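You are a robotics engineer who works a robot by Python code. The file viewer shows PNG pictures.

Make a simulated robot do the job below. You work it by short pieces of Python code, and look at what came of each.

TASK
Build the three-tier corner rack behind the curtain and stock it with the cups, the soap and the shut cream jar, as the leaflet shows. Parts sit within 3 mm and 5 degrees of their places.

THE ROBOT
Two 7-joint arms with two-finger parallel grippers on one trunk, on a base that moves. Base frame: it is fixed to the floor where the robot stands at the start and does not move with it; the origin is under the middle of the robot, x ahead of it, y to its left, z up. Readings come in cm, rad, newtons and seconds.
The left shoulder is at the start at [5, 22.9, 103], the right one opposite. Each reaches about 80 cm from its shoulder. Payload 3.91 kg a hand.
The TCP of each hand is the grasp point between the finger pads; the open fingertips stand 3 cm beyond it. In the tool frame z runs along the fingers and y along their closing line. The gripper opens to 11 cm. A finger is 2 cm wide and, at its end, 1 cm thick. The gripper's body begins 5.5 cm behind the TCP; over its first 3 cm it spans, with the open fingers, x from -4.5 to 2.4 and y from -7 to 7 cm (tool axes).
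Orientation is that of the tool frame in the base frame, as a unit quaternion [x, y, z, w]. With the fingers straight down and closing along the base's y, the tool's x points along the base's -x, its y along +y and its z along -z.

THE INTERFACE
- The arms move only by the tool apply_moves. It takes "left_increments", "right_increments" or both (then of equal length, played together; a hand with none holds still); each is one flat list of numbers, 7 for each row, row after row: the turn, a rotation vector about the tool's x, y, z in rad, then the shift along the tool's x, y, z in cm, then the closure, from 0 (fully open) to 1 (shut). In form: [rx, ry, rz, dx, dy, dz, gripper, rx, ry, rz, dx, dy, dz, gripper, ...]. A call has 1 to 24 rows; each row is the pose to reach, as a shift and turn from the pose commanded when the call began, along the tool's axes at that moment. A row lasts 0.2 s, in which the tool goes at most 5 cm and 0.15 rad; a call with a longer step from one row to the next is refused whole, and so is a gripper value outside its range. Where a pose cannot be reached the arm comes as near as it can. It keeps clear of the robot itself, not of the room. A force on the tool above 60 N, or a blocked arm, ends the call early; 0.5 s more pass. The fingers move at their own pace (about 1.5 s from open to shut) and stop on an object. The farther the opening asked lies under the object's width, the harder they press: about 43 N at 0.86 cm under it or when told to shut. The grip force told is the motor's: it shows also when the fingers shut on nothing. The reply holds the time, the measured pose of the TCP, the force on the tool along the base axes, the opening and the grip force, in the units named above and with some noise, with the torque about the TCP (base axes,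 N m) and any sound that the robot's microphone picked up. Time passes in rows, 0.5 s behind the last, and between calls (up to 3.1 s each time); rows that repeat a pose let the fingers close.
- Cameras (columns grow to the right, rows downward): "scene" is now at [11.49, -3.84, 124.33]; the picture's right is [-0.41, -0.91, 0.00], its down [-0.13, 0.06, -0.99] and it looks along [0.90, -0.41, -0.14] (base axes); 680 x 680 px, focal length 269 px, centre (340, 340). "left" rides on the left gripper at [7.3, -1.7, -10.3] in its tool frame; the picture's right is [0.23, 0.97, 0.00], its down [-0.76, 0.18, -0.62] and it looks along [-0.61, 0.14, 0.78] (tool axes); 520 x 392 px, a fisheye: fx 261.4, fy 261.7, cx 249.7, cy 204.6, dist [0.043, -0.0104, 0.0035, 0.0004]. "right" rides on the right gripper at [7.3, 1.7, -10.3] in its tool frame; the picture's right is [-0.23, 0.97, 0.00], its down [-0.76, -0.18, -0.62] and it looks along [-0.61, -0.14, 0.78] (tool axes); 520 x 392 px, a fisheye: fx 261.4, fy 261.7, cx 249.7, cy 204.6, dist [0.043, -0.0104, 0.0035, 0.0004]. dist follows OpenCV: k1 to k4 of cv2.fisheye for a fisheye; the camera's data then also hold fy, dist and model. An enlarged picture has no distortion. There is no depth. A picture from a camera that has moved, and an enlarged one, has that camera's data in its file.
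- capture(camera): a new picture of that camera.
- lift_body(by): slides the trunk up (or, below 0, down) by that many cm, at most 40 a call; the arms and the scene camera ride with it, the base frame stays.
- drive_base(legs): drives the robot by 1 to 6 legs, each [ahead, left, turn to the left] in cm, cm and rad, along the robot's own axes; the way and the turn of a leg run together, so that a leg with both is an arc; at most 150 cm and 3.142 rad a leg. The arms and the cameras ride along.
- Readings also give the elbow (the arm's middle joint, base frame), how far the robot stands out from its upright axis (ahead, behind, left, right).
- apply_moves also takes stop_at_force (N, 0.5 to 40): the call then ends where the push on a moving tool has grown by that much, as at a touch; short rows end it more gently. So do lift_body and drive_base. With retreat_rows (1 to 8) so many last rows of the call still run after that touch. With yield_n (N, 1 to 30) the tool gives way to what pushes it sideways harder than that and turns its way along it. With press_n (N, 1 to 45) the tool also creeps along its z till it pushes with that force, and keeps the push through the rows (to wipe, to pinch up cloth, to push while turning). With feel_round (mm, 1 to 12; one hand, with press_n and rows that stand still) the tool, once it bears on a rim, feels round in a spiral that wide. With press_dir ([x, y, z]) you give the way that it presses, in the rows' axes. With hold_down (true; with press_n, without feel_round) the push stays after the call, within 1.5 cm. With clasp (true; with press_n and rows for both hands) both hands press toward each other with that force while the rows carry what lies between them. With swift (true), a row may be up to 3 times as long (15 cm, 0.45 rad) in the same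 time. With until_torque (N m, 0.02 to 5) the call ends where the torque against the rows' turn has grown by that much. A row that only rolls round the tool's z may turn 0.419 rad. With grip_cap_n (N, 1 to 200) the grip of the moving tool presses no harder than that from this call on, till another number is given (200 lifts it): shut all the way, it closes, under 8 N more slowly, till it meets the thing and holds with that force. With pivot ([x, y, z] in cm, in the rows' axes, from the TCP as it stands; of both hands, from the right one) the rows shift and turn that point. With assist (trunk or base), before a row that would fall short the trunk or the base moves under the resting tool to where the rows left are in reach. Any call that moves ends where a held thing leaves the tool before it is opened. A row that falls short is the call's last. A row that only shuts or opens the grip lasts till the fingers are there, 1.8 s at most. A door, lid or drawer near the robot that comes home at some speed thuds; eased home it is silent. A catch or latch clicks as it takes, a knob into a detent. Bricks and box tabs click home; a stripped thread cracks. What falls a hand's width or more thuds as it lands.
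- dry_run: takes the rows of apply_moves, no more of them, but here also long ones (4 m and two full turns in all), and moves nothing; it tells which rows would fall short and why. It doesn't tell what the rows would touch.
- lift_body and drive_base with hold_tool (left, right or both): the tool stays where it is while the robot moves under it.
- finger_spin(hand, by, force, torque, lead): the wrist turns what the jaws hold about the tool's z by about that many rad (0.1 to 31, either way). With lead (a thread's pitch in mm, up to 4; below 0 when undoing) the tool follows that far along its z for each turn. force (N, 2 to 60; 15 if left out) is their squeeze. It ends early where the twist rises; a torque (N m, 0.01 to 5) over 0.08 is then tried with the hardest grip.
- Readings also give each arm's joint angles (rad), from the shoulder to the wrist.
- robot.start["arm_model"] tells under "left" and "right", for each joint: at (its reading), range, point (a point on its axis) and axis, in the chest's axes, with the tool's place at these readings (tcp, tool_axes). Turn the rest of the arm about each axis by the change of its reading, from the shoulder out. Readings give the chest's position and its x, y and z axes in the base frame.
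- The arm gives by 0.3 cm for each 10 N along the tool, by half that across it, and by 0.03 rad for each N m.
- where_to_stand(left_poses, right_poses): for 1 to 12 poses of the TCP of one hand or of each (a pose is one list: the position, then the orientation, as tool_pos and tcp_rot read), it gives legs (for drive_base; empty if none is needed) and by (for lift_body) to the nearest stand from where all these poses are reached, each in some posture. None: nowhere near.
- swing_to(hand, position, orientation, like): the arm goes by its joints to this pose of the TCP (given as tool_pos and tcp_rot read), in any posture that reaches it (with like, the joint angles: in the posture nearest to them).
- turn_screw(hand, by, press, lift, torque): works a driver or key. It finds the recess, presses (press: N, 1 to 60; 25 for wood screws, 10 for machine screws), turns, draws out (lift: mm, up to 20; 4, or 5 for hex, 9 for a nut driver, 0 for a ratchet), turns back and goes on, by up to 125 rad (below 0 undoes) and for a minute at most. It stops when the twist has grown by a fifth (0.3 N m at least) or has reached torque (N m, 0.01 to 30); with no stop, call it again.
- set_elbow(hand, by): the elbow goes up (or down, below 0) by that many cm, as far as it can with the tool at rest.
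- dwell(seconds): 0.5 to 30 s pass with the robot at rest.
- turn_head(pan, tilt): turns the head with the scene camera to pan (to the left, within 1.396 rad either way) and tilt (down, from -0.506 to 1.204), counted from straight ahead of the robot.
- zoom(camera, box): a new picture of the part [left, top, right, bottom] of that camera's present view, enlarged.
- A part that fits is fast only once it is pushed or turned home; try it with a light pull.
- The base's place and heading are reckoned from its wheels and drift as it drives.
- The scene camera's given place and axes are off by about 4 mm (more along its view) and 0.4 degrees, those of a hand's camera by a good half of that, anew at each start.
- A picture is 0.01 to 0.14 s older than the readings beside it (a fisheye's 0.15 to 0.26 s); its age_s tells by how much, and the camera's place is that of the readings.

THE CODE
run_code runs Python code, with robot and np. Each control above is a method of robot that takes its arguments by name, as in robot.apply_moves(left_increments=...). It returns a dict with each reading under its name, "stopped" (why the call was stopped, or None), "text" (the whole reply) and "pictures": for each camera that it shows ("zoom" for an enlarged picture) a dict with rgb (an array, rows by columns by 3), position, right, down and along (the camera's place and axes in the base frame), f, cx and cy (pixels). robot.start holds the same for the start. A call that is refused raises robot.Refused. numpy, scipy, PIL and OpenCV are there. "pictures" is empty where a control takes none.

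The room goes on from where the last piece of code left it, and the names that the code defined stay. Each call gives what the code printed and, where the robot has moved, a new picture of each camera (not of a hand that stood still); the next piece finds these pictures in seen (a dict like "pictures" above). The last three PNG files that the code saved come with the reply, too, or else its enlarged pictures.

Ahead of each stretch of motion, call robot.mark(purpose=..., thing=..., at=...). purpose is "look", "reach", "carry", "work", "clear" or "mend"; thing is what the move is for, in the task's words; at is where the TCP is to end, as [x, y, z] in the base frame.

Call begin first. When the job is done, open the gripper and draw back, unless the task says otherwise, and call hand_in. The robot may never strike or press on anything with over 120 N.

Request:
begin()

```text
The code runs in /workdir/runs/start0.
time_s: 0.0
left_tool_pos: [48.01, 9.54, 107.78]
left_tcp_rot: [0.0, 1.0, -0.001, 0.001]
left_force: [-0.9, -0.1, -0.5]
left_ft_torque: [0.02, 0.01, 0.01]
left_gripper_width: 10.98
left_grasp_force: 0.1
left_joint angles: [1.969, 0.367, -1.4, 1.307, -1.272, 1.958, -2.11]
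left_elbow: [32.28, 32.27, 114.7]
right_tool_pos: [41.01, -27.32, 106.69]
right_tcp_rot: [0.0, 1.0, 0.0, 0.0]
right_force: [-0.7, -0.4, 0.2]
right_ft_torque: [-0.02, 0.0, -0.02]
right_gripper_width: 11.0
right_grasp_force: 0.0
right_joint angles: [-0.367, 2.421, 0.648, 1.719, -0.787, 1.552, -2.564]
right_elbow: [15.26, -42.44, 124.72]
trunk travel left (down, up): [-25.0, 25.3]
robot x, y, heading: [-0.05, -0.11, -0.003]
stands out: [52.7, 29.5, 39.0, 49.9]
chest position: [-0.12, -0.08, 102.94]
chest axes: [[1.0, 0.0, 0.0], [0.0, 1.0, 0.0], [0.0, 0.0, 1.0]]
head pan, tilt: [-0.422, 0.141]
at 0 s; pictures: scene, right, left
```

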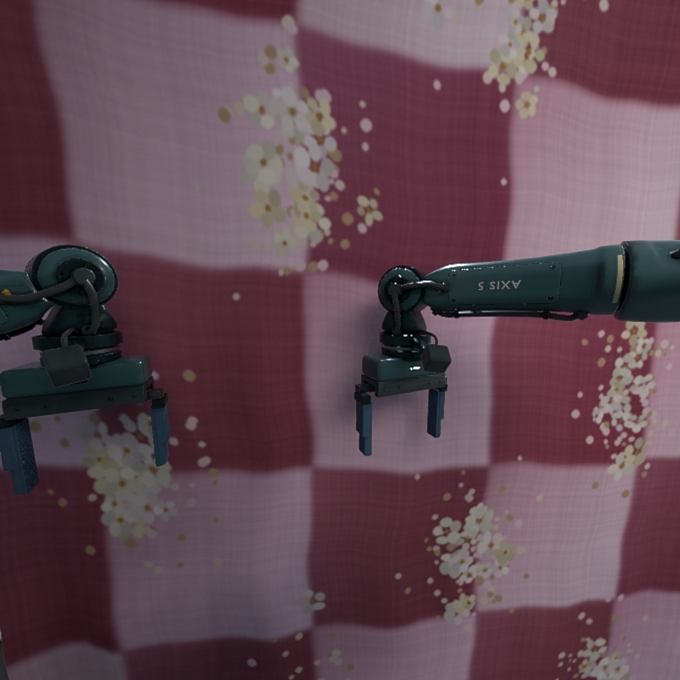

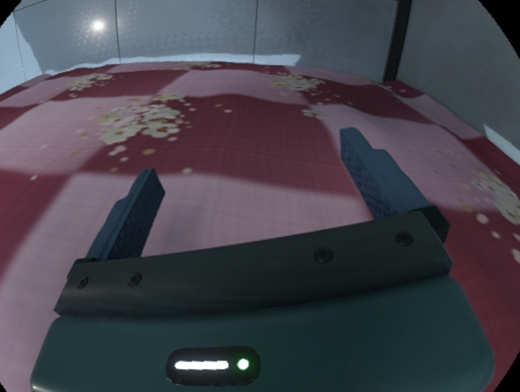

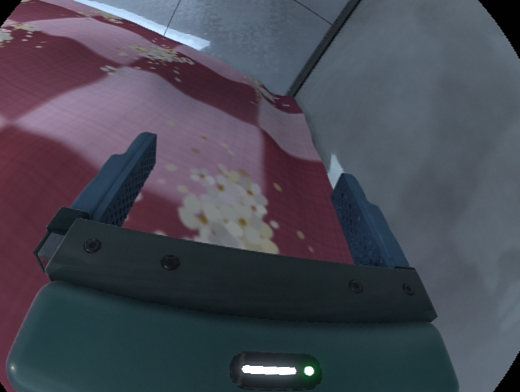

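```python
import numpy as np, json
from PIL import Image
print(robot.start.keys())
print(robot.start['arm_model'])
print([m for m in dir(robot) if not m.startswith('_')])
def save(p,name):
    Image.fromarray(np.asarray(p['rgb']).astype(np.uint8)).save(name)
robot.mark(purpose="look", thing="curtain", at=[48,9.5,107.8])
r=robot.turn_head(pan=0.9,tilt=0.0)
print(r['text'])
print(r['pictures'].keys())
```

```text
dict_keys(['stopped', 'text', 'time_s', 'left_tool_pos', 'left_tcp_rot', 'left_force', 'left_ft_torque', 'left_gripper_width', 'left_grasp_force', 'left_joint angles', 'left_elbow', 'right_tool_pos', 'right_tcp_rot', 'right_force', 'right_ft_torque', 'right_gripper_width', 'right_grasp_force', 'right_joint angles', 'right_elbow', 'trunk travel left (down, up)', 'robot x, y, heading', 'stands out', 'chest position', 'chest axes', 'head pan, tilt', 'pictures', 'arm_model'])
{'left': {'at': [1.96821, 0.36739, -1.39906, 1.30655, -1.27269, 1.95878, -2.11028], 'range': [[-1.15192, 2.96706], [-0.40143, 2.56563], [-2.56563, 2.56563], [0.03491, 2.51327], [-2.86234, 2.86234], [-2.00713, 2.00713], [-3.00197, 3.00197]], 'point': [[5.0, 16.46, 0.0], [5.0, 22.9, 0.0], [13.0, 26.24, 3.36], [32.2, 32.19, 11.79], [38.29, 25.75, 15.96], [48.0, 9.55, 23.69], [48.0, 9.55, 18.19]], 'axis': [[0.0, -1.0, 0.0], [-0.387, 0.0, 0.9221], [-0.8606, -0.3591, -0.3612], [0.4379, -0.1595, -0.8848], [-0.4759, 0.7938, -0.3786], [0.8577, 0.5141, -0.0001], [-0.0001, 0.0003, 1.0]], 'slides': [False, False, False, False, False, False, False], 'tcp': [48.0, 9.55, 4.69], 'tool_axes': [[-1.0, -0.0005, -0.0001], [-0.0005, 1.0, -0.0003], [0.0001, -0.0003, -1.0]]}, 'right': {'at': [-0.36739, 2.42007, 0.64682, 1.71967, -0.78732, 1.55073, -2.56459], 'range': [[-1.15192, 2.96706], [-0.40143, 2.56563], [-2.56563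, 2.56563], [0.03491, 2.51327], [-2.86234, 2.86234], [-2.00713, 2.00713], [-3.00197, 3.00197]], 'point': [[5.0, -16.46, 0.0], [5.0, -22.9, 0.0], [7.51, -29.04, 6.52], [15.13, -42.47, 21.89], [23.98, -38.41, 23.11], [41.07, -27.28, 22.7], [41.07, -27.28, 17.2]], 'axis': [[0.0, -1.0, 0.0], [-0.9333, 0.0, 0.3591], [0.2696, -0.6605, 0.7008], [-0.3731, 0.5992, 0.7083], [0.8379, 0.5454, -0.02], [-0.5455, 0.8381, 0.0], [0.0, -0.0001, -1.0]], 'slides': [False, False, False, False, False, False, False], 'tcp': [41.07, -27.28, 3.7], 'tool_axes': [[-1.0, 0.0, 0.0], [0.0, 1.0, -0.0001], [0.0, -0.0001, -1.0]]}}
['Refused', 'start']
time_s: 1.9
left_tool_pos: [48.01, 9.54, 107.78]
left_tcp_rot: [0.0, 1.0, -0.001, 0.001]
left_force: [0.3, -0.2, 0.1]
left_ft_torque: [0.01, -0.03, -0.03]
left_gripper_width: 10.98
left_grasp_force: 0.1
left_joint angles: [1.969, 0.367, -1.4, 1.307, -1.272, 1.958, -2.11]
left_elbow: [32.28, 32.27, 114.7]
right_tool_pos: [41.01, -27.32, 106.69]
right_tcp_rot: [0.0, 1.0, 0.0, 0.0]
right_force: [0.4, 0.1, -0.2]
right_ft_torque: [-0.01, -0.03, 0.01]
right_gripper_width: 11.0
right_grasp_force: 0.1
right_joint angles: [-0.367, 2.421, 0.648, 1.719, -0.787, 1.552, -2.564]
right_elbow: [15.26, -42.44, 124.72]
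trunk travel left (down, up): [-25.0, 25.3]
robot x, y, heading: [-0.05, -0.11, -0.003]
stands out: [52.7, 29.5, 39.0, 49.9]
chest position: [-0.12, -0.08, 102.94]
chest axes: [[1.0, 0.0, 0.0], [0.0, 1.0, 0.0], [0.0, 0.0, 1.0]]
head pan, tilt: [0.899, 0.002]
dict_keys([])
at 2 s; pictures: scene
```

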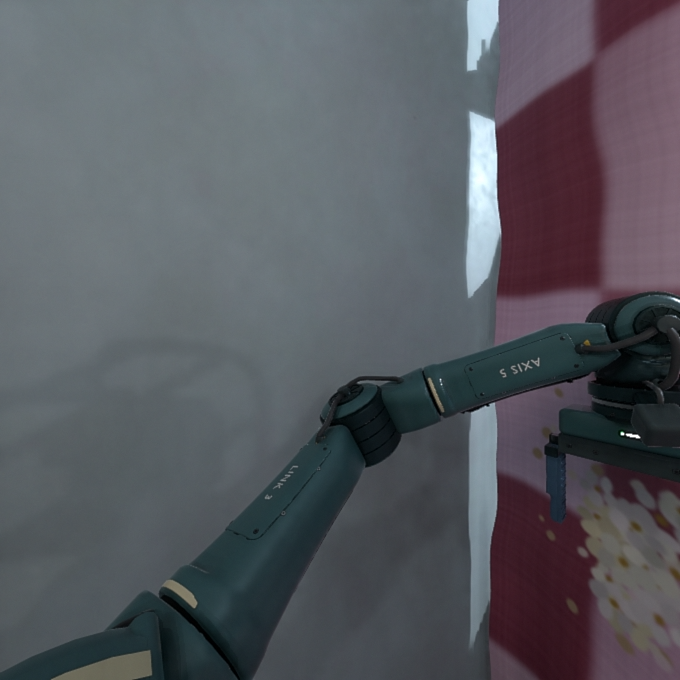

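```python
P={}
P['s1']=seen['scene']
print({k:v for k,v in P['s1'].items() if k!='rgb'})
r=robot.turn_head(pan=0.2,tilt=-0.5)
P['s2']=robot.capture(camera='scene')['pictures']['scene']
save(P['s2'],'s2.png')
r=robot.turn_head(pan=-1.0,tilt=-0.3)
```

```text
{'position': array([  8.61,   7.15, 125.62]), 'right': array([ 0.7831, -0.6219,  0.    ]), 'down': array([-7.e-04, -9.e-04, -1.e+00]), 'along': array([ 0.6219,  0.7831, -0.0011]), 'f': 269.0, 'cx': 340.0, 'cy': 340.0, 'age_s': 0.111}
at 5 s; pictures: scene, s2.png
```

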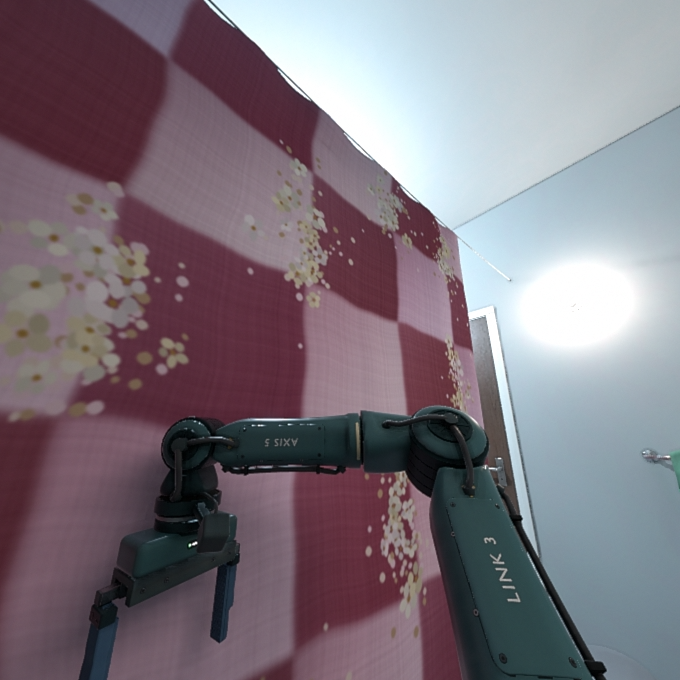

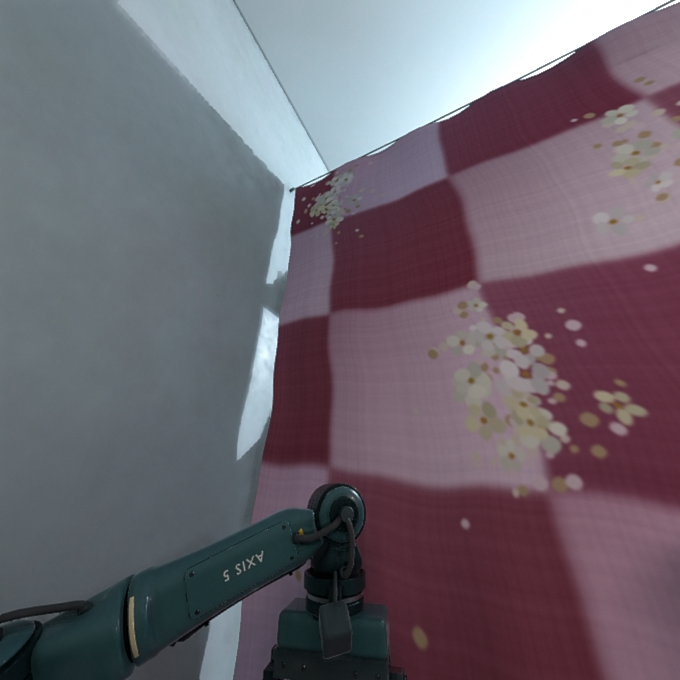

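```python
P['s3']=seen['scene']
z=robot.zoom(camera='scene',box=[380,160,560,340])['pictures']['zoom']; save(z,'z1.png')
r=robot.turn_head(pan=-1.1,tilt=0.7)
P['s4']=robot.capture(camera='scene')['pictures']['scene']
save(P['s4'],'s4.png')
r=robot.turn_head(pan=0.3,tilt=0.9)
```

```text
at 9 s; pictures: scene, z1.png, s4.png
```

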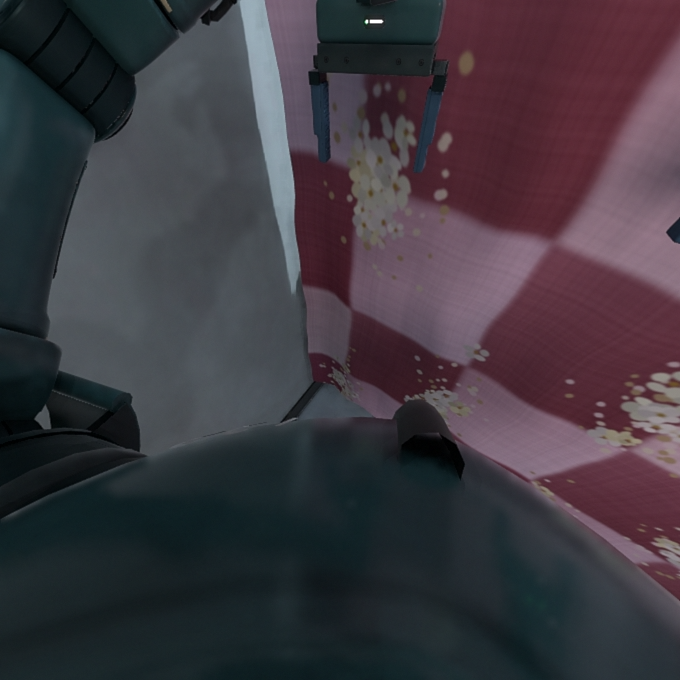

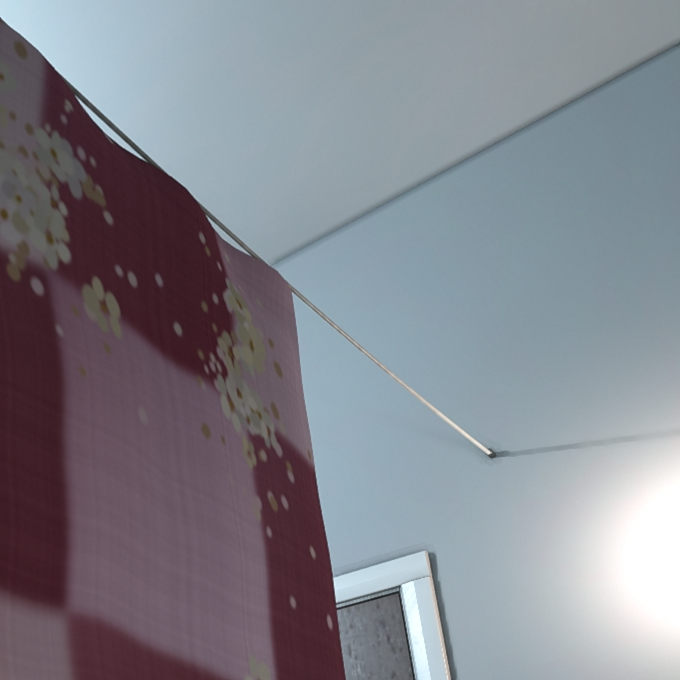

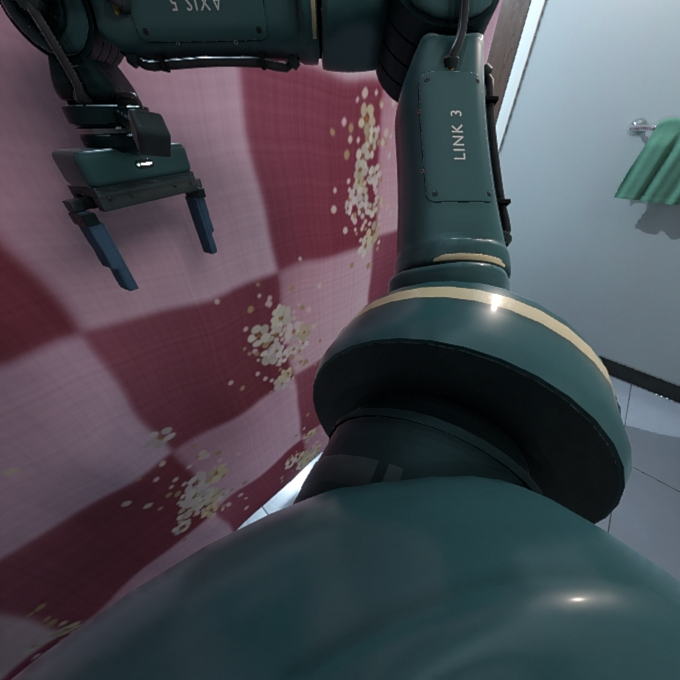

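```python
import cv2
P['s5']=seen['scene']
P['s0']=robot.start['pictures']['scene']; P['l0']=robot.start['pictures']['left']; P['r0']=robot.start['pictures']['right']
print({k:v for k,v in P['l0'].items() if k!='rgb'})
def ray(p,u,v):
    if 'dist' in p and p.get('dist') is not None:
        K=np.array([[p['f'],0,p['cx']],[0,p.get('fy',p['f']),p['cy']],[0,0,1.]])
        xd=(u-p['cx'])/p['f']; yd=(v-p['cy'])/p.get('fy',p['f'])
        td=np.hypot(xd,yd); k=p['dist']; th=td
        for i in range(20):
            g=th*(1+k[0]*th**2+k[1]*th**4+k[2]*th**6+k[3]*th**8)-td
            dg=1+3*k[0]*th**2+5*k[1]*th**4+7*k[2]*th**6+9*k[3]*th**8
            th-=g/dg
        s=np.sin(th)/max(td,1e-9)
        d=np.array([xd*s,yd*s,np.cos(th)])
    else:
        d=np.array([(u-p['cx'])/p['f'],(v-p['cy'])/p['f'],1.]); d/=np.linalg.norm(d)
    D=d[0]*np.array(p['right'])+d[1]*np.array(p['down'])+d[2]*np.array(p['along'])
    return np.array(p['position'],float),D/np.linalg.norm(D)
def proj(p,X):
    d=np.array(X,float)-np.array(p['position'])
    x,y,z=d@np.array(p['right']),d@np.array(p['down']),d@np.array(p['along'])
    if 'dist' in p and p.get('dist') is not None:
        r=np.hypot(x,y); th=np.arctan2(r,z); k=p['dist']
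        td=th*(1+k[0]*th**2+k[1]*th**4+k[2]*th**6+k[3]*th**8)
        return np.array([p['cx']+p['f']*td*x/max(r,1e-9),p['cy']+p.get('fy',p['f'])*td*y/max(r,1e-9)])
    return np.array([p['cx']+p['f']*x/z,p['cy']+p['f']*y/z])
def onz(p,u,v,z):
    o,d=ray(p,u,v); return o+d*(z-o[2])/d[2]
def tri(*obs):
    A=np.zeros((3,3));b=np.zeros(3);R=[]
    for p,u,v in obs:
        o,d=ray(p,u,v);M=np.eye(3)-np.outer(d,d);A+=M;b+=M@o;R.append((o,d))
    X=np.linalg.solve(A,b)
    return X,[round(float(np.linalg.norm(np.cross(X-o,d))),2) for o,d in R]
np.set_printoptions(precision=2,suppress=True)
print('left wall floor', onz(P['s5'],285,420,0),onz(P['s5'],322,383,0))
print('left wall floor (l0)', onz(P['l0'],291,95,0),onz(P['l0'],352,2,0))
print('right wall floor', onz(P['s4'],612,372,0),onz(P['s4'],678,402,0))
print('hem l0',[onz(P['l0'],u,v,3) for u,v in [(293,97),(250,78),(200,50),(100,12)]])
print('hem r0',[onz(P['r0'],u,v,3) for u,v in [(390,81),(300,67),(200,61),(100,67),(40,76)]])
print('rail dirs')
for p,u,v in [(P['s2'],292,189),(P['s2'],440,122),(P['s2'],672,3),(P['s3'],210,3),(P['s3'],457,233),(P['s3'],510,280)]:
    print([ (zz,onz(p,u,v,zz)) for zz in (200,220)])
for k in ['l0','r0']:
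    Image.fromarray(P[k]['rgb']).resize((1040,784),Image.LANCZOS).save(k+'.png')
```

```text
{'position': array([ 40.79,   7.84, 117.89]), 'right': array([-2.277e-01,  9.737e-01,  2.000e-04]), 'down': array([0.7616, 0.1779, 0.623 ]), 'along': array([ 0.6066,  0.1421, -0.7821]), 'f': 261.4, 'cx': 249.7, 'cy': 204.6, 'fy': 261.7, 'dist': array([ 0.043 , -0.0104,  0.0035,  0.0004]), 'model': 'fisheye', 'age_s': 0.212}
left wall floor [47.85 39.82  0.  ] [70.59 30.2   0.  ]
left wall floor (l0) [66.32 33.04  0.  ] [17.78 46.19  0.  ]
right wall floor [ -88.35 -182.1     0.  ] [-114.94 -170.87    0.  ]
hem l0 [array([66.32, 33.53,  3.  ]), array([62.66, 13.12,  3.  ]), array([54.9 , -9.98,  3.  ]), array([ 42.37, -57.27,   3.  ])]
hem r0 [array([66.42, 32.25,  3.  ]), array([54.91, -8.96,  3.  ]), array([ 42.94, -49.13,   3.  ]), array([ 29.64, -94.1 ,   3.  ]), array([  18.77, -129.58,    3.  ])]
rail dirs
[(200, array([ 50.37,  22.93, 200.  ])), (220, array([ 61.97,  29.06, 220.  ]))]
[(200, array([ 42.53, -14.31, 200.  ])), (220, array([ 51.89, -18.77, 220.  ]))]
[(200, array([ 32.93, -49.98, 200.  ])), (220, array([ 39.55, -64.59, 220.  ]))]
[(200, array([ 41.94, -17.79, 200.  ])), (220, array([ 51.61, -20.88, 220.  ]))]
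[(200, array([  16.31, -106.41,  200.  ])), (220, array([  18.84, -134.19,  220.  ]))]
[(200, array([  -0.14, -160.19,  200.  ])), (220, array([  -2.2 , -202.95,  220.  ]))]
at 9 s; pictures: l0.png, r0.png
```

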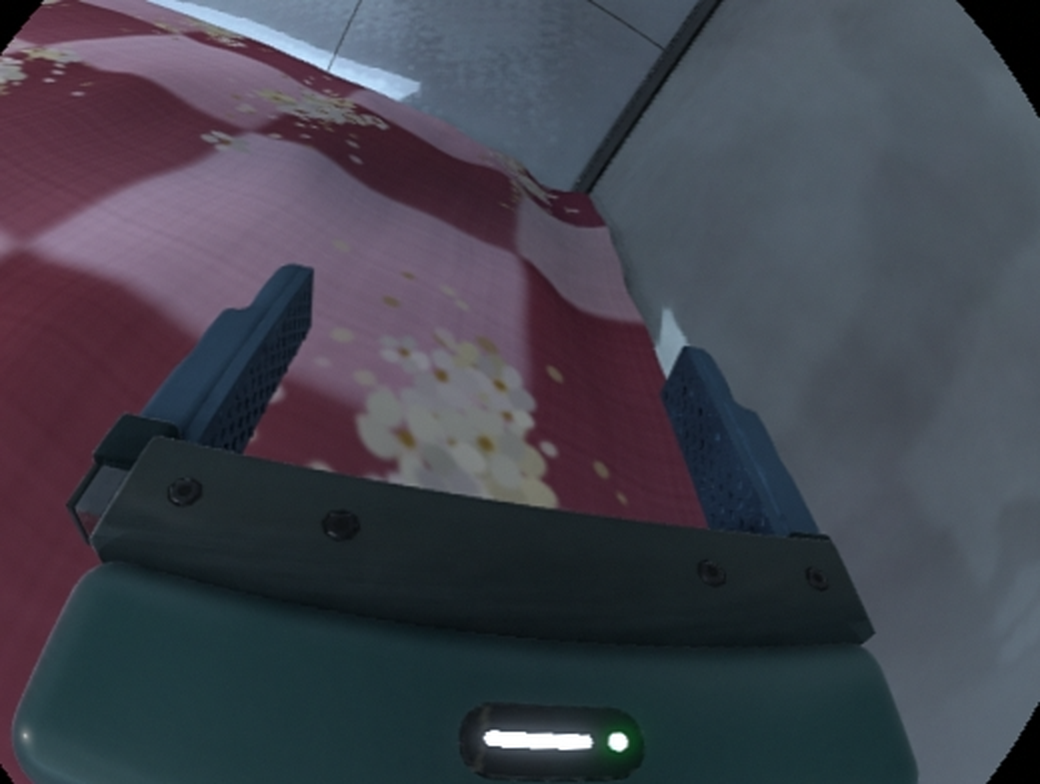

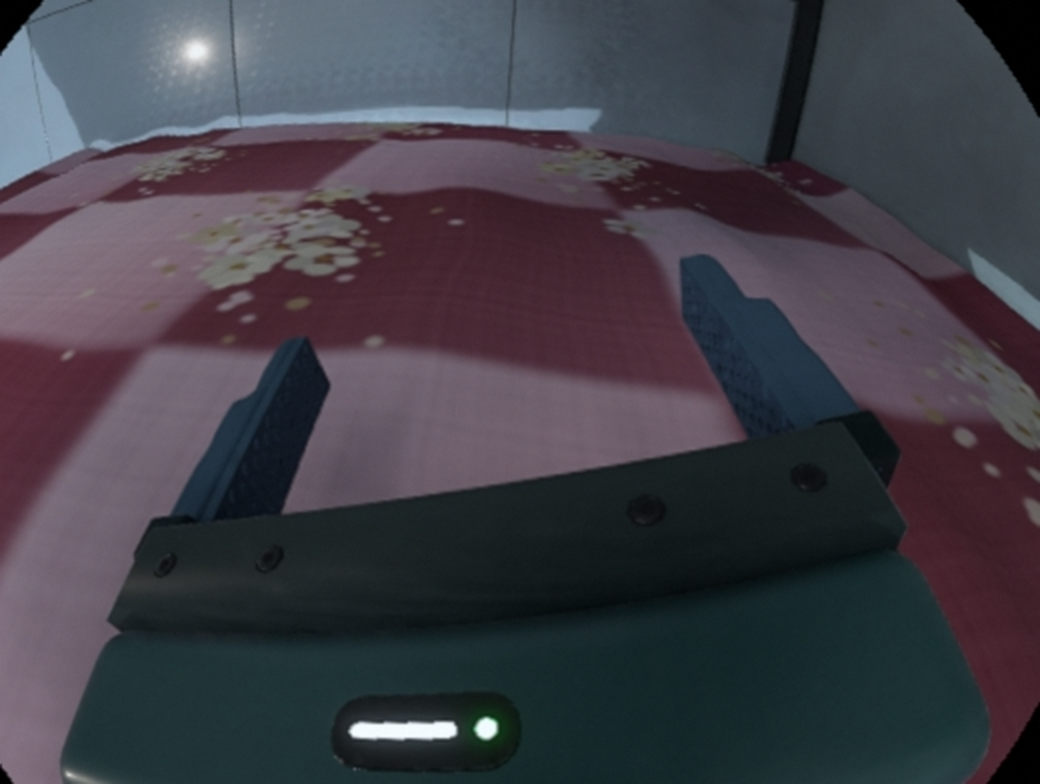

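```python
r=robot.turn_head(pan=0.3,tilt=-0.5)
P['s6']=robot.capture(camera='scene')['pictures']['scene']
z=robot.zoom(camera='scene',box=[270,130,390,250])['pictures']['zoom']; save(z,'z1.png'); P['z6a']=z
z=robot.zoom(camera='scene',box=[380,50,540,210])['pictures']['zoom']; save(z,'z2.png')
z=robot.zoom(camera='scene',box=[160,220,400,460])['pictures']['zoom']; save(z,'z3.png')
```

```text
at 11 s; pictures: scene, z1.png, z2.png, z3.png
```

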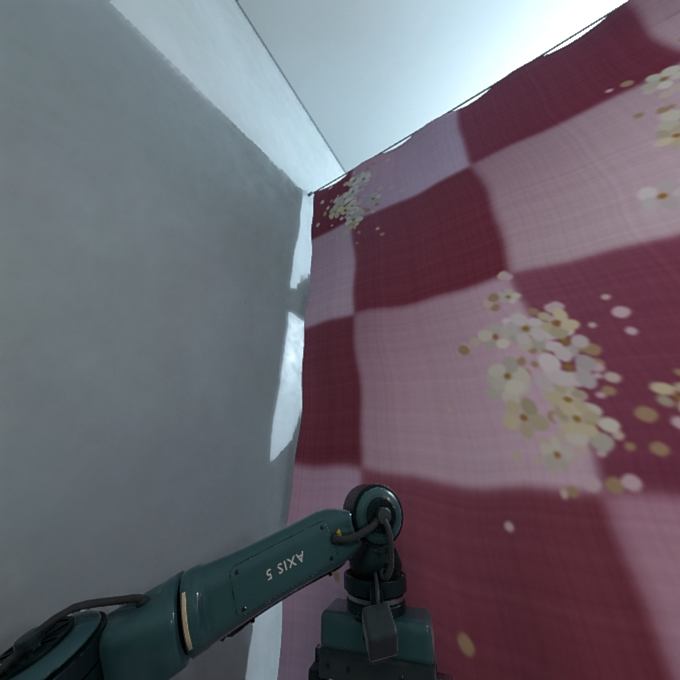

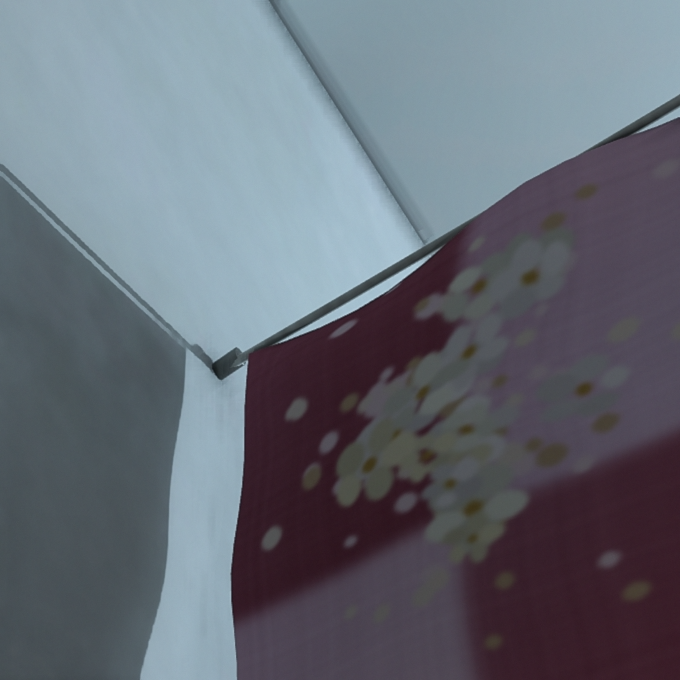

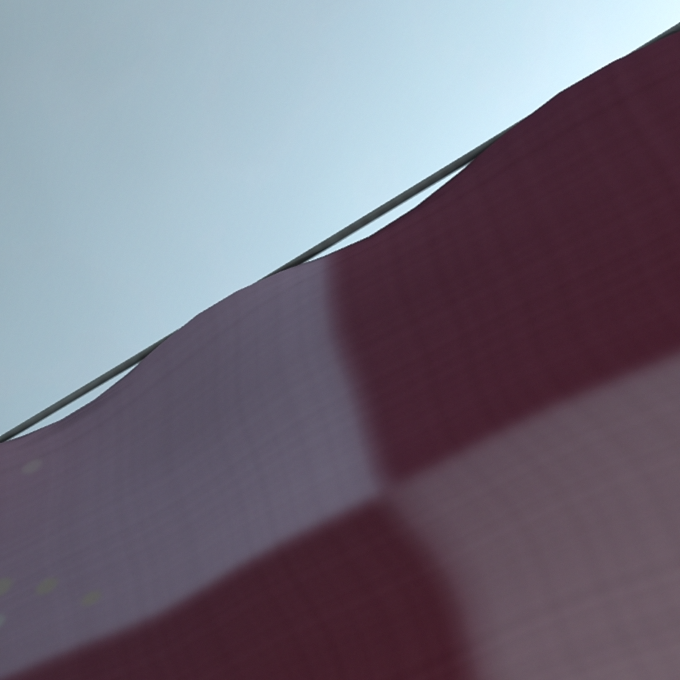

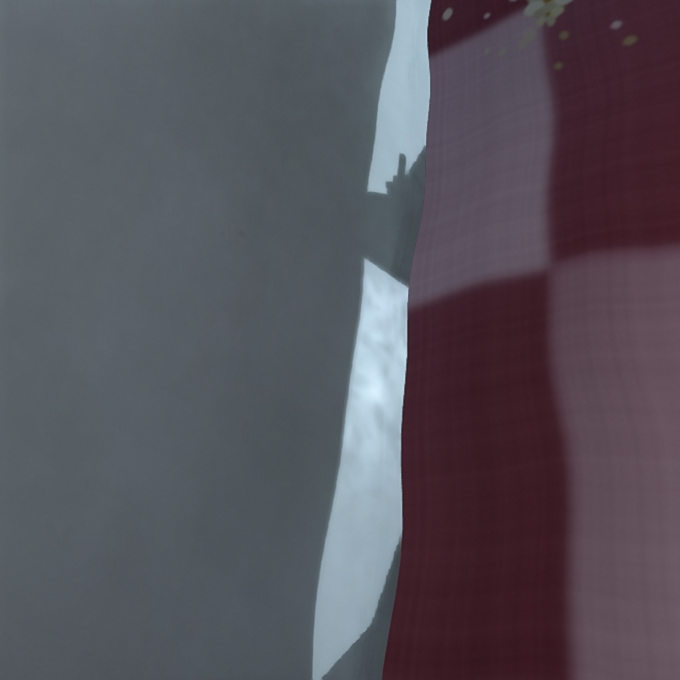

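```python
from scipy.spatial.transform import Rotation as Rot
robot.mark(purpose="look", thing="way round the curtain", at=[15,-47,107])
r=robot.drive_base(legs=[[-2,-3,-1.45]])
print(r['text'])
r=robot.turn_head(pan=-0.1,tilt=0.35)
```

```text
time_s: 14.8
left_tool_pos: [11.72, -47.44, 107.71]
left_tcp_rot: [0.665, 0.747, 0.0, 0.001]
left_force: [-0.4, -0.2, 0.0]
left_ft_torque: [-0.03, -0.03, -0.01]
left_gripper_width: 10.98
left_grasp_force: 0.0
left_joint angles: [1.969, 0.367, -1.4, 1.307, -1.272, 1.958, -2.11]
left_elbow: [32.77, -29.22, 114.44]
right_tool_pos: [-25.65, -44.85, 106.74]
right_tcp_rot: [0.665, 0.747, 0.0, 0.0]
right_force: [-0.4, -0.2, -0.2]
right_ft_torque: [0.05, -0.03, -0.02]
right_gripper_width: 11.0
right_grasp_force: 0.1
right_joint angles: [-0.367, 2.421, 0.648, 1.719, -0.787, 1.55, -2.564]
right_elbow: [-43.57, -20.84, 124.86]
trunk travel left (down, up): [-25.0, 25.3]
robot x, y, heading: [-3.04, -0.91, -1.457]
stands out: [52.7, 29.5, 39.0, 49.9]
chest position: [-3.23, -0.83, 103.07]
chest axes: [[0.1145, -0.9934, -0.0001], [0.9934, 0.1145, -0.0001], [0.0001, -0.0001, 1.0]]
head pan, tilt: [0.3, -0.499]
at 16 s; pictures: scene, right, left
```

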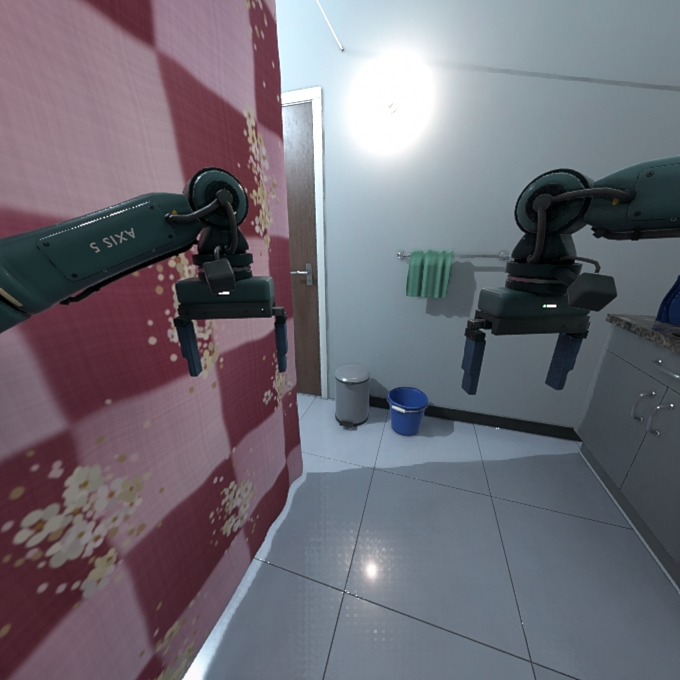

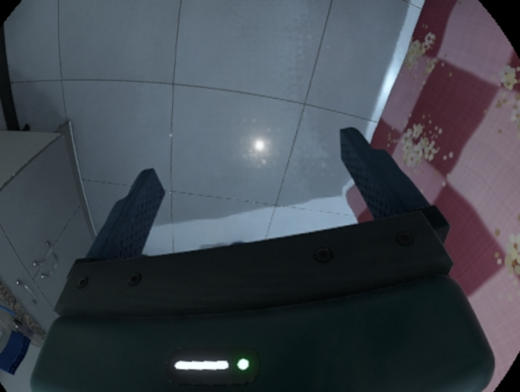

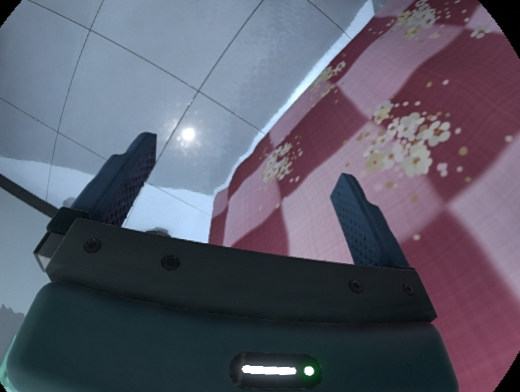

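```python
P['s7']=seen['scene']; P['l7']=seen['left']; P['r7']=seen['right']
ang=np.radians(-15.5)
U=np.array([np.cos(ang),np.sin(ang),0]);V=np.array([-np.sin(ang),np.cos(ang),0]);Z=np.array([0,0,1.])
RM=np.array([U,V,Z])
room=lambda X: RM@np.array(X,float)
base=lambda X: RM.T@np.array(X,float)
p=P['s7']
for n,(u,v,z) in dict(binfoot=(349,429,0),binL=(336,419,0),binR=(368,419,0),bucket=(405,435,0),wall1=(440,417,0),wall2=(575,439,0),door=(325,398,0),hemR=(303,473,3),hem2=(255,557,3),hem3=(186,672,3),cab=(580,452,0),cab2=(678,620,0),t1=(375,467,0),t2=(346,592,0),t3=(491,496,0),t4=(531,662,0)).items():
    print(n,room(onz(p,u,v,z)))
print('edge tri', [ (room(tri((P['s7'],275,0),(P['s3'],457,233))[0]))])
print('rail end',room(tri((P['s7'],342,49),(P['s3'],510,280))[0]))
z=robot.zoom(camera='scene',box=[260,300,440,480])['pictures']['zoom']; save(z,'z1.png')
```

```text
binfoot [  38.3  -163.18    0.  ]
binL [  50.27 -171.35    0.  ]
binR [  27.74 -177.96    0.  ]
bucket [   0.58 -167.82   -0.  ]
wall1 [ -23.09 -195.37    0.  ]
wall2 [-107.26 -195.38    0.  ]
door [  67.37 -195.73    0.  ]
hemR [  52.34 -116.68    3.  ]
hem2 [ 53.92 -72.59   3.  ]
hem3 [ 56.02 -39.86   3.  ]
cab [-104.33 -182.36    0.  ]
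cab2 [-95.59 -97.81   0.  ]
t1 [  15.46 -134.94    0.  ]
t2 [ 16.11 -73.25   0.  ]
t3 [ -44.61 -132.91    0.  ]
t4 [-43.52 -72.27   0.  ]
edge tri [array([ 12.03, -25.54, 137.21])]
rail end [  50.   -185.46  214.46]
at 16 s; pictures: z1.png
```

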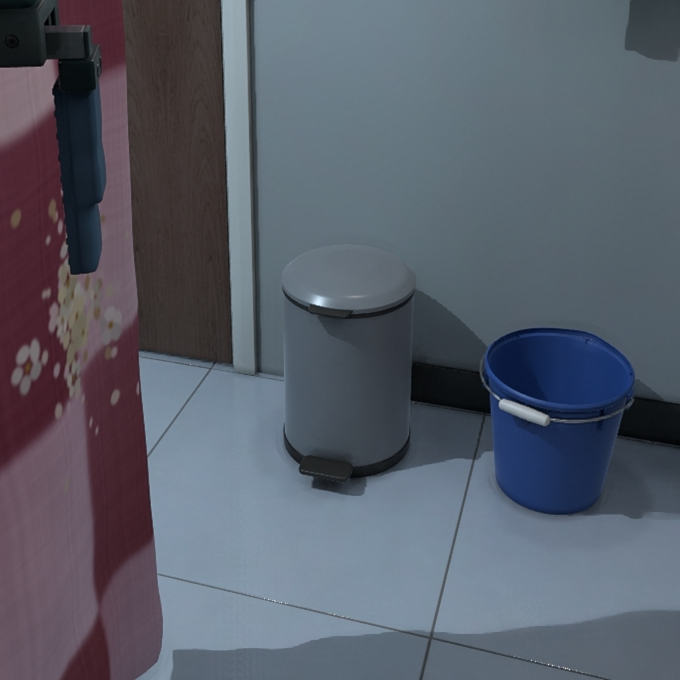

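```python
from scipy.spatial.transform import Slerp
from scipy.optimize import least_squares
AM=robot.start['arm_model']
S={}
def upd(r):
    for k,v in r.items():
        if k not in('pictures','text','stopped'): S[k]=v
    return r
upd(r)
print(r['text'])
def fk(hand,q):
    m=AM[hand]; R=np.eye(3); t=np.zeros(3); pts=[]
    for i in range(7):
        a=np.array(m['axis'][i]);a=a/np.linalg.norm(a);p=np.array(m['point'][i])
        pts.append(R@p+t)
        Ri=Rot.from_rotvec(a*(q[i]-m['at'][i])).as_matrix()
        t=t+R@(p-Ri@p); R=R@Ri
    return R@np.array(m['tcp'])+t, R@np.array(m['tool_axes']).T, np.array(pts)
def chest():
    return np.array(S['chest position']),np.array(S['chest axes']).T
def ik(hand,pos,R,q0,w=0.02,ch=None):
    c,C=ch if ch is not None else chest()
    pc=C.T@(np.array(pos)-c); Rc=C.T@R
    rg=np.array(AM[hand]['range'])
    def f(q):
        p,Rr,_=fk(hand,q)
        return np.r_[(p-pc),20*Rot.from_matrix(Rr@Rc.T).as_rotvec(),w*(q-q0)]
    s=least_squares(f,np.clip(q0,rg[:,0]+.03,rg[:,1]-.03),bounds=(rg[:,0]+.02,rg[:,1]-.02))
    return s.x,np.linalg.norm(s.fun[:6])
def pose(hand):
    return np.array(S[hand+'_tool_pos'],float),Rot.from_quat(S[hand+'_tcp_rot']).as_matrix()
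for h in('left','right'):
    p,R,pts=fk(h,np.array(S[h+'_joint angles'])); c,C=chest(); print(h,C@p+c,pose(h)[0]); 
    print(fk(h,np.zeros(7)))
```

```text
time_s: 16.3
left_tool_pos: [11.7, -47.44, 107.72]
left_tcp_rot: [0.665, 0.747, 0.0, 0.001]
left_force: [0.0, -0.8, 0.0]
left_ft_torque: [0.0, 0.0, 0.01]
left_gripper_width: 10.98
left_grasp_force: 0.1
left_joint angles: [1.969, 0.367, -1.4, 1.307, -1.272, 1.958, -2.11]
left_elbow: [32.77, -29.22, 114.44]
right_tool_pos: [-25.68, -44.84, 106.73]
right_tcp_rot: [0.665, 0.747, 0.0, 0.0]
right_force: [0.5, -0.5, 0.2]
right_ft_torque: [0.01, 0.02, 0.01]
right_gripper_width: 11.0
right_grasp_force: 0.0
right_joint angles: [-0.367, 2.421, 0.648, 1.719, -0.787, 1.552, -2.564]
right_elbow: [-43.39, -20.65, 125.09]
trunk travel left (down, up): [-25.0, 25.3]
robot x, y, heading: [-3.04, -0.91, -1.457]
stands out: [52.7, 29.5, 39.0, 49.9]
chest position: [-3.24, -0.82, 103.07]
chest axes: [[0.1142, -0.9935, 0.0], [0.9935, 0.1142, 0.0], [0.0, 0.0, 1.0]]
head pan, tilt: [-0.099, 0.351]
left [ 11.7  -47.41 107.76] [ 11.7  -47.44 107.72]
(array([  5.  ,  22.89, -80.  ]), array([[-1.,  0., -0.],
       [ 0.,  1., -0.],
       [ 0., -0., -1.]]), array([[  5.  ,  16.46,   0.  ],
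       [  5.  ,  22.9 ,   0.  ],
       [  5.  ,  22.9 ,  -9.3 ],
       [  7.01,  22.9 , -31.  ],
       [  5.01,  22.89, -40.59],
       [  5.  ,  22.89, -61.  ],
       [  5.  ,  22.89, -66.5 ]]))
right [-25.63 -44.73 106.83] [-25.68 -44.84 106.73]
(array([  5. , -22.9, -80. ]), array([[-1., -0.,  0.],
       [-0.,  1.,  0.],
       [-0.,  0., -1.]]), array([[  5.  , -16.46,   0.  ],
       [  5.  , -22.9 ,   0.  ],
       [  5.  , -22.9 ,  -9.3 ],
       [  7.  , -22.9 , -31.  ],
       [  4.99, -22.9 , -40.6 ],
       [  4.99, -22.9 , -61.  ],
       [  5.  , -22.9 , -66.5 ]]))
at 16 s; pictures: none, as the robot has not moved
```

```python
def leg_to(xy,head,frm=None):
    x,y,h=frm if frm is not None else S['robot x, y, heading']
    d=np.array(xy[:2])-[x,y]; c,s=np.cos(h),np.sin(h)
    dl=np.array([c*d[0]+s*d[1],-s*d[0]+c*d[1]])
    th=(head-h+np.pi)%(2*np.pi)-np.pi
    if abs(th)>1e-4:
        A=np.array([[np.sin(th),-(1-np.cos(th))],[1-np.cos(th),np.sin(th)]])/th
        dl=np.linalg.solve(A,dl)
    return [float(dl[0]),float(dl[1]),float(th)]
def brief(r,hands=('left','right')):
    upd(r)
    print('t',S['time_s'],'stopped:',r['stopped'],'| base',S['robot x, y, heading'],'chest z',S['chest position'][2])
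    for h in hands:
        print(' ',h,'pos',S[h+'_tool_pos'],'room',room(S[h+'_tool_pos']),'q',S[h+'_tcp_rot'],'F',S[h+'_force'],'T',S[h+'_ft_torque'],'w',S[h+'_gripper_width'],'gf',S[h+'_grasp_force'],'\n     j',S[h+'_joint angles'],'elbow',room(S[h+'_elbow']))
    known=('time_s','left_','right_','trunk travel','robot x','stands out','chest','head pan')
    for l in r['text'].split('\n'):
        if not l.startswith(known): print('  >>',l)
lg=leg_to(base([-5,-120,0]),ang+np.radians(10)); print(lg)
robot.mark(purpose="reach", thing="curtain", at=list(base([40,-140,107])))
r=robot.drive_base(legs=[lg]); brief(r)
r=robot.turn_head(pan=-0.1,tilt=0.05); upd(r)
```

```text
[59.828040298094734, -113.14057941107221, 1.3610068911403115]
t 26.5 stopped: None | base [-38.94, -115.54, -0.11] chest z 103.14
  left pos [9.99, -111.44, 107.6] room [  39.41 -104.72  107.6 ] q [0.055, 0.998, 0.0, 0.0] F [0.1, -0.3, 0.2] T [0.0, 0.02, 0.02] w 10.98 gf 0.1 
     j [1.969, 0.367, -1.4, 1.307, -1.272, 1.958, -2.11] elbow [ 19.9  -84.72 114.78]
  right pos [-0.93, -147.06, 106.67] room [  38.4  -141.96  106.67] q [0.055, 0.998, 0.0, 0.0] F [-1.0, -0.3, -1.0] T [0.0, 0.01, -0.01] w 11.0 gf 0.1 
     j [-0.367, 2.421, 0.648, 1.719, -0.787, 1.552, -2.564] elbow [  15.28 -160.8   124.84]
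  >> cut short: leg 1
at 28 s; pictures: scene, right, left
```

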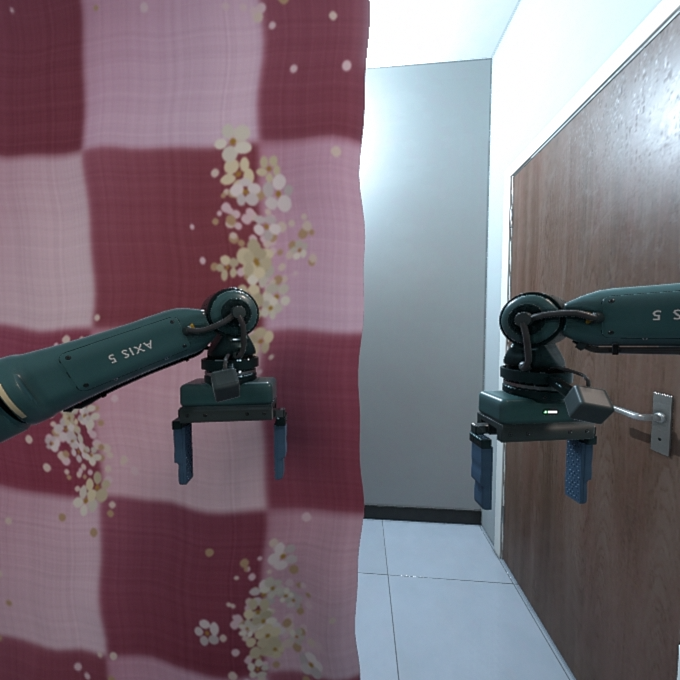

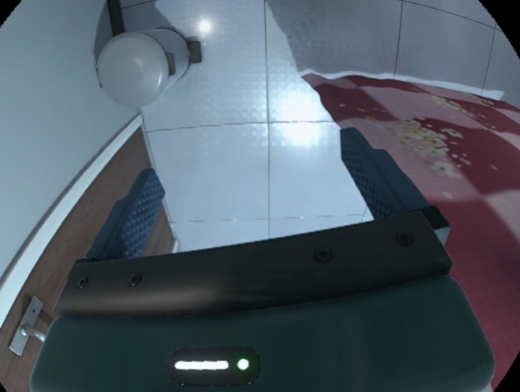

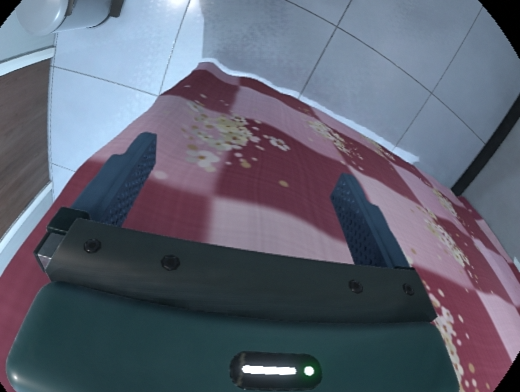

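```python
P['s8']=seen['scene']; P['l8']=seen['left']; P['r8']=seen['right']
p=P['s8']
print('far wall',room(onz(p,370,518,0)),room(onz(p,480,524,0)), 'door',room(onz(p,503,560,0)),room(onz(p,568,670,0)))
# edge line from scene plane + hand camera rays
def edge_hit(ps,uv1,uv2,ph,u,v):
    o,d1=ray(ps,*uv1);_,d2=ray(ps,*uv2);n=np.cross(d1,d2)
    oh,d=ray(ph,u,v); t=((o-oh)@n)/(d@n); return oh+t*d
for uv in [(303,76),(325,110),(340,135),(372,220)]:
    print('r',room(edge_hit(p,(365,330),(358,640),P['r8'],*uv)))
for uv in [(200,62),(158,97),(100,148),(60,190),(30,245)]:
    print('l',room(edge_hit(p,(365,330),(358,640),P['l8'],*uv)))
for uv in [(369,20),(364,140),(365,330),(365,505)]:
    o,d=ray(p,*uv);o=room(o);d=room(d); print(o+d*(54-o[0])/d[0])
def Rtool(z,y):
    z=np.array(z,float);z/=np.linalg.norm(z);y=np.array(y,float);y-=z*(y@z);y/=np.linalg.norm(y)
    return np.array([np.cross(y,z),y,z]).T
q0=np.array(S['right_joint angles'])
for a in (50,65,80):
  for zz in (115,130,140):
    for sg in (1,-1):
        zt=np.cos(np.radians(a))*U+np.sin(np.radians(a))*V
        R=Rtool(zt,sg*np.cross(Z,zt))
        q,e=ik('right',base([54,-120,zz]),R,q0)
        print(a,zz,sg,q,round(e,2))
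```

```text
far wall [ 176.17 -130.      0.  ] [ 174.98 -199.33    0.  ] door [ 148.64 -199.57    0.  ] [ 102.24 -198.08    0.  ]
r [  53.17 -119.97    1.37]
r [  55.52 -120.78   42.56]
r [  56.47 -121.1    59.11]
r [  61.44 -121.72   84.55]
l [  52.9  -120.12   10.45]
l [  54.09 -121.04   60.25]
l [  53.66 -121.51   87.4 ]
l [  53.6  -121.69   97.72]
l [  55.81 -121.88  104.45]
[  54.  -122.6  176.9]
[  54.   -121.85  157.35]
[  54.   -122.18  124.5 ]
[  54.   -122.33   92.1 ]
50 115 1 [-0.7   2.55  0.74  1.71 -1.06 -0.27 -2.98] 0.93
50 115 -1 [-1.    2.39  1.19  1.74  0.2  -0.19 -1.36] 0.0
50 130 1 [-0.73  2.54  1.17  1.42 -1.09  0.22 -2.98] 0.0
50 130 -1 [-0.71  2.55  1.13  1.42 -1.02  0.2   0.12] 0.0
50 140 1 [-0.85  2.55  1.57  1.25 -1.27  0.49 -2.98] 3.1
50 140 -1 [-0.85  2.55  1.57  1.25 -1.26  0.49  0.15] 3.1
65 115 1 [-0.77  2.55  0.73  1.57 -1.91 -0.44 -2.18] 0.0
65 115 -1 [-1.03  2.4   1.17  1.57  0.46  0.23 -1.65] 0.0
65 130 1 [-1.13  2.49  1.77  1.43 -1.39  0.47 -2.98] 3.38
65 130 -1 [-0.82  2.55  1.21  1.24 -0.08  0.45 -0.89] 0.0
65 140 1 [-0.99  2.55  1.78  1.27 -1.31  0.54 -2.98] 5.3
65 140 -1 [-0.89  2.55  1.57  1.15 -0.65  0.55 -0.44] 3.7
80 115 1 [-0.93  2.55  0.87  1.34 -2.41 -0.74 -1.78] 0.0
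80 115 -1 [-1.01  2.49  1.03  1.34  0.54  0.68 -1.67] 0.0
80 130 1 [-1.13  2.47  1.76  1.47 -1.3   0.43 -2.98] 7.94
80 130 -1 [-1.07  2.55  1.57  1.09 -0.22  0.76 -0.93] 1.27
80 140 1 [-1.11  2.55  1.96  1.31 -1.3   0.59 -2.98] 9.03
80 140 -1 [-0.93  2.55  1.57  1.07 -0.27  0.7  -0.78] 5.37
at 28 s; pictures: none, as the robot has not moved
```

```python
from scipy.interpolate import PchipInterpolator
G={'left':0.0,'right':0.0}
def path_rows(hand,wps,vmax=4.2,wmax=0.13,n=None,start=None,ease=True):
    # wps: list of (pos,R,grip); rounded polyline, returns absolute rows
    p0,R0=start if start is not None else pose(hand)
    ps=[p0];Rs=[R0];gs=[G[hand]]
    for w in wps:
        ps.append(np.array(w[0],float) if w[0] is not None else ps[-1]);Rs.append(w[1] if w[1] is not None else Rs[-1]);gs.append(w[2] if len(w)>2 and w[2] is not None else gs[-1])
    d=[max(np.linalg.norm(ps[i+1]-ps[i])/vmax,np.linalg.norm(Rot.from_matrix(Rs[i].T@Rs[i+1]).as_rotvec())/wmax,1e-2) for i in range(len(wps))]
    s=np.r_[0,np.cumsum(d)]
    fp=PchipInterpolator(s,np.array(ps)) if len(s)>2 else (lambda t: ps[0]+(ps[1]-ps[0])*t/s[-1])
    sl=Slerp(s,Rot.from_matrix(np.array(Rs)))
    tt=np.linspace(0,s[-1],400); pp=np.array([fp(t) for t in tt]); rr=sl(tt)
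    dd=np.maximum(np.linalg.norm(np.diff(pp,axis=0),axis=1)/vmax,(rr[:-1].inv()*rr[1:]).magnitude()/wmax)+1e-9
    L=np.r_[0,np.cumsum(dd)]
    N=n if n else max(2,int(np.ceil(L[-1]+(1.5 if ease else 0))))
    wt=np.ones(N)
    if ease and N>=4: wt[0]=0.55;wt[-1]=0.35;wt[-2]=0.75
    fr=np.cumsum(wt)/wt.sum()
    out=[]
    for f in fr:
        t=min(np.interp(f*L[-1],L,tt),s[-1]); out.append((np.array(fp(t)),sl(t).as_matrix(),float(np.interp(t,s,gs))))
    return out
def incs(hand,rows,start=None):
    p0,R0=start if start is not None else pose(hand); o=[]
    for p,R,g in rows:
        o+=list(Rot.from_matrix(R0.T@R).as_rotvec())+list(R0.T@(p-p0))+[min(1,max(0,g))]
    return [float(x) for x in o]
def dry(hand,wps,**k):
    rows=path_rows(hand,wps,**k)
    if len(rows)>24: rows=[rows[i] for i in np.linspace(0,len(rows)-1,24).astype(int)]
    r=robot.dry_run(**{hand+'_increments':incs(hand,rows)}); print(hand,len(rows),r['text']); return r
zt=np.cos(np.radians(58))*U+np.sin(np.radians(58))*V
Rc=Rtool(zt,np.cross(Z,zt))
edge=base([54,-122,128])
for sg in (1,-1):
    Rc_=Rtool(zt,sg*np.cross(Z,zt))
    dry('right',[(edge-10*zt,Rc_),(edge+2*zt,Rc_)])
```

```text
right 18 right hand would fall short: row 13, 14, 15, 16, 17, 18 (row 13: joint 1, 7 at its end (1 is at the shoulder); short by 0.5 cm and 0.035 rad; another posture of the arm reaches the last pose; with assist the robot looks for a place from which the rows are in reach)
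right 24 every row is in reach
at 28 s; pictures: scene
```

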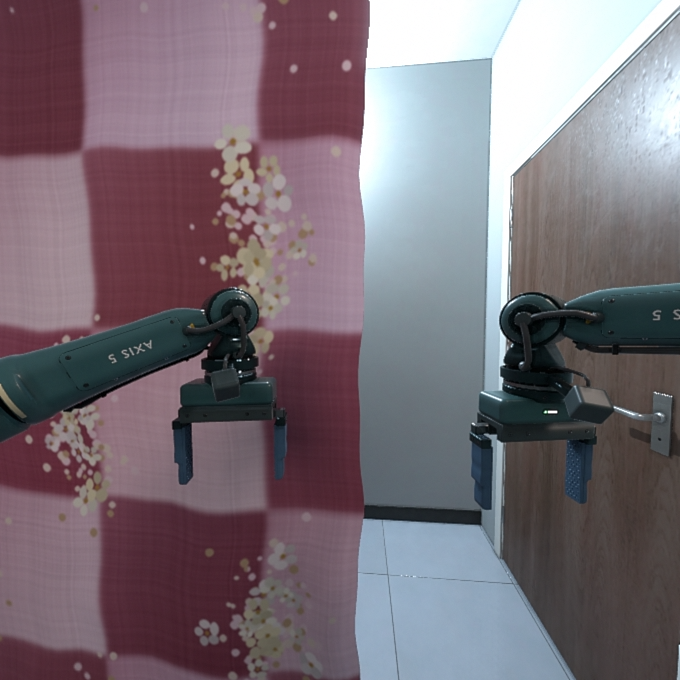

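```python
for a,zz in [(58,122),(58,116),(65,116),(70,112)]:
    zt=np.cos(np.radians(a))*U+np.sin(np.radians(a))*V
    Rc=Rtool(zt,np.cross(Z,zt)); edge=base([54,-122,zz])
    print(a,zz);dry('right',[(edge-10*zt,Rc),(edge+2*zt,Rc)])
```

```text
58 122
right 18 right hand would fall short: row 13, 14, 15, 16, 17, 18 (row 13: joint 1, 7 at its end (1 is at the shoulder); short by 0.7 cm and 0.052 rad; another posture of the arm reaches the last pose; with assist the robot looks for a place from which the rows are in reach)
58 116
right 18 right hand would fall short: row 13, 14, 15, 16, 17, 18 (row 13: joint 1, 7 at its end (1 is at the shoulder); short by 0.9 cm and 0.07 rad; another posture of the arm reaches the last pose; with assist the robot looks for a place from which the rows are in reach)
65 116
right 19 right hand would fall short: row 12, 13, 14, 15, 16, 17, 18, 19 (row 12: joint 1, 7 at its end (1 is at the shoulder); short by 1.5 cm and 0.122 rad; another posture of the arm reaches the last pose; with assist the robot looks for a place from which the rows are in reach)
70 112
right 19 right hand would fall short: row 11, 12, 13, 14, 15, 16, 17, 18, 19 (row 11: joint 1, 7 at its end (1 is at the shoulder); short by 1.5 cm and 0.14 rad; another posture of the arm reaches the last pose; with assist the robot looks for a place from which the rows are in reach)
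at 28 s; pictures: scene
```

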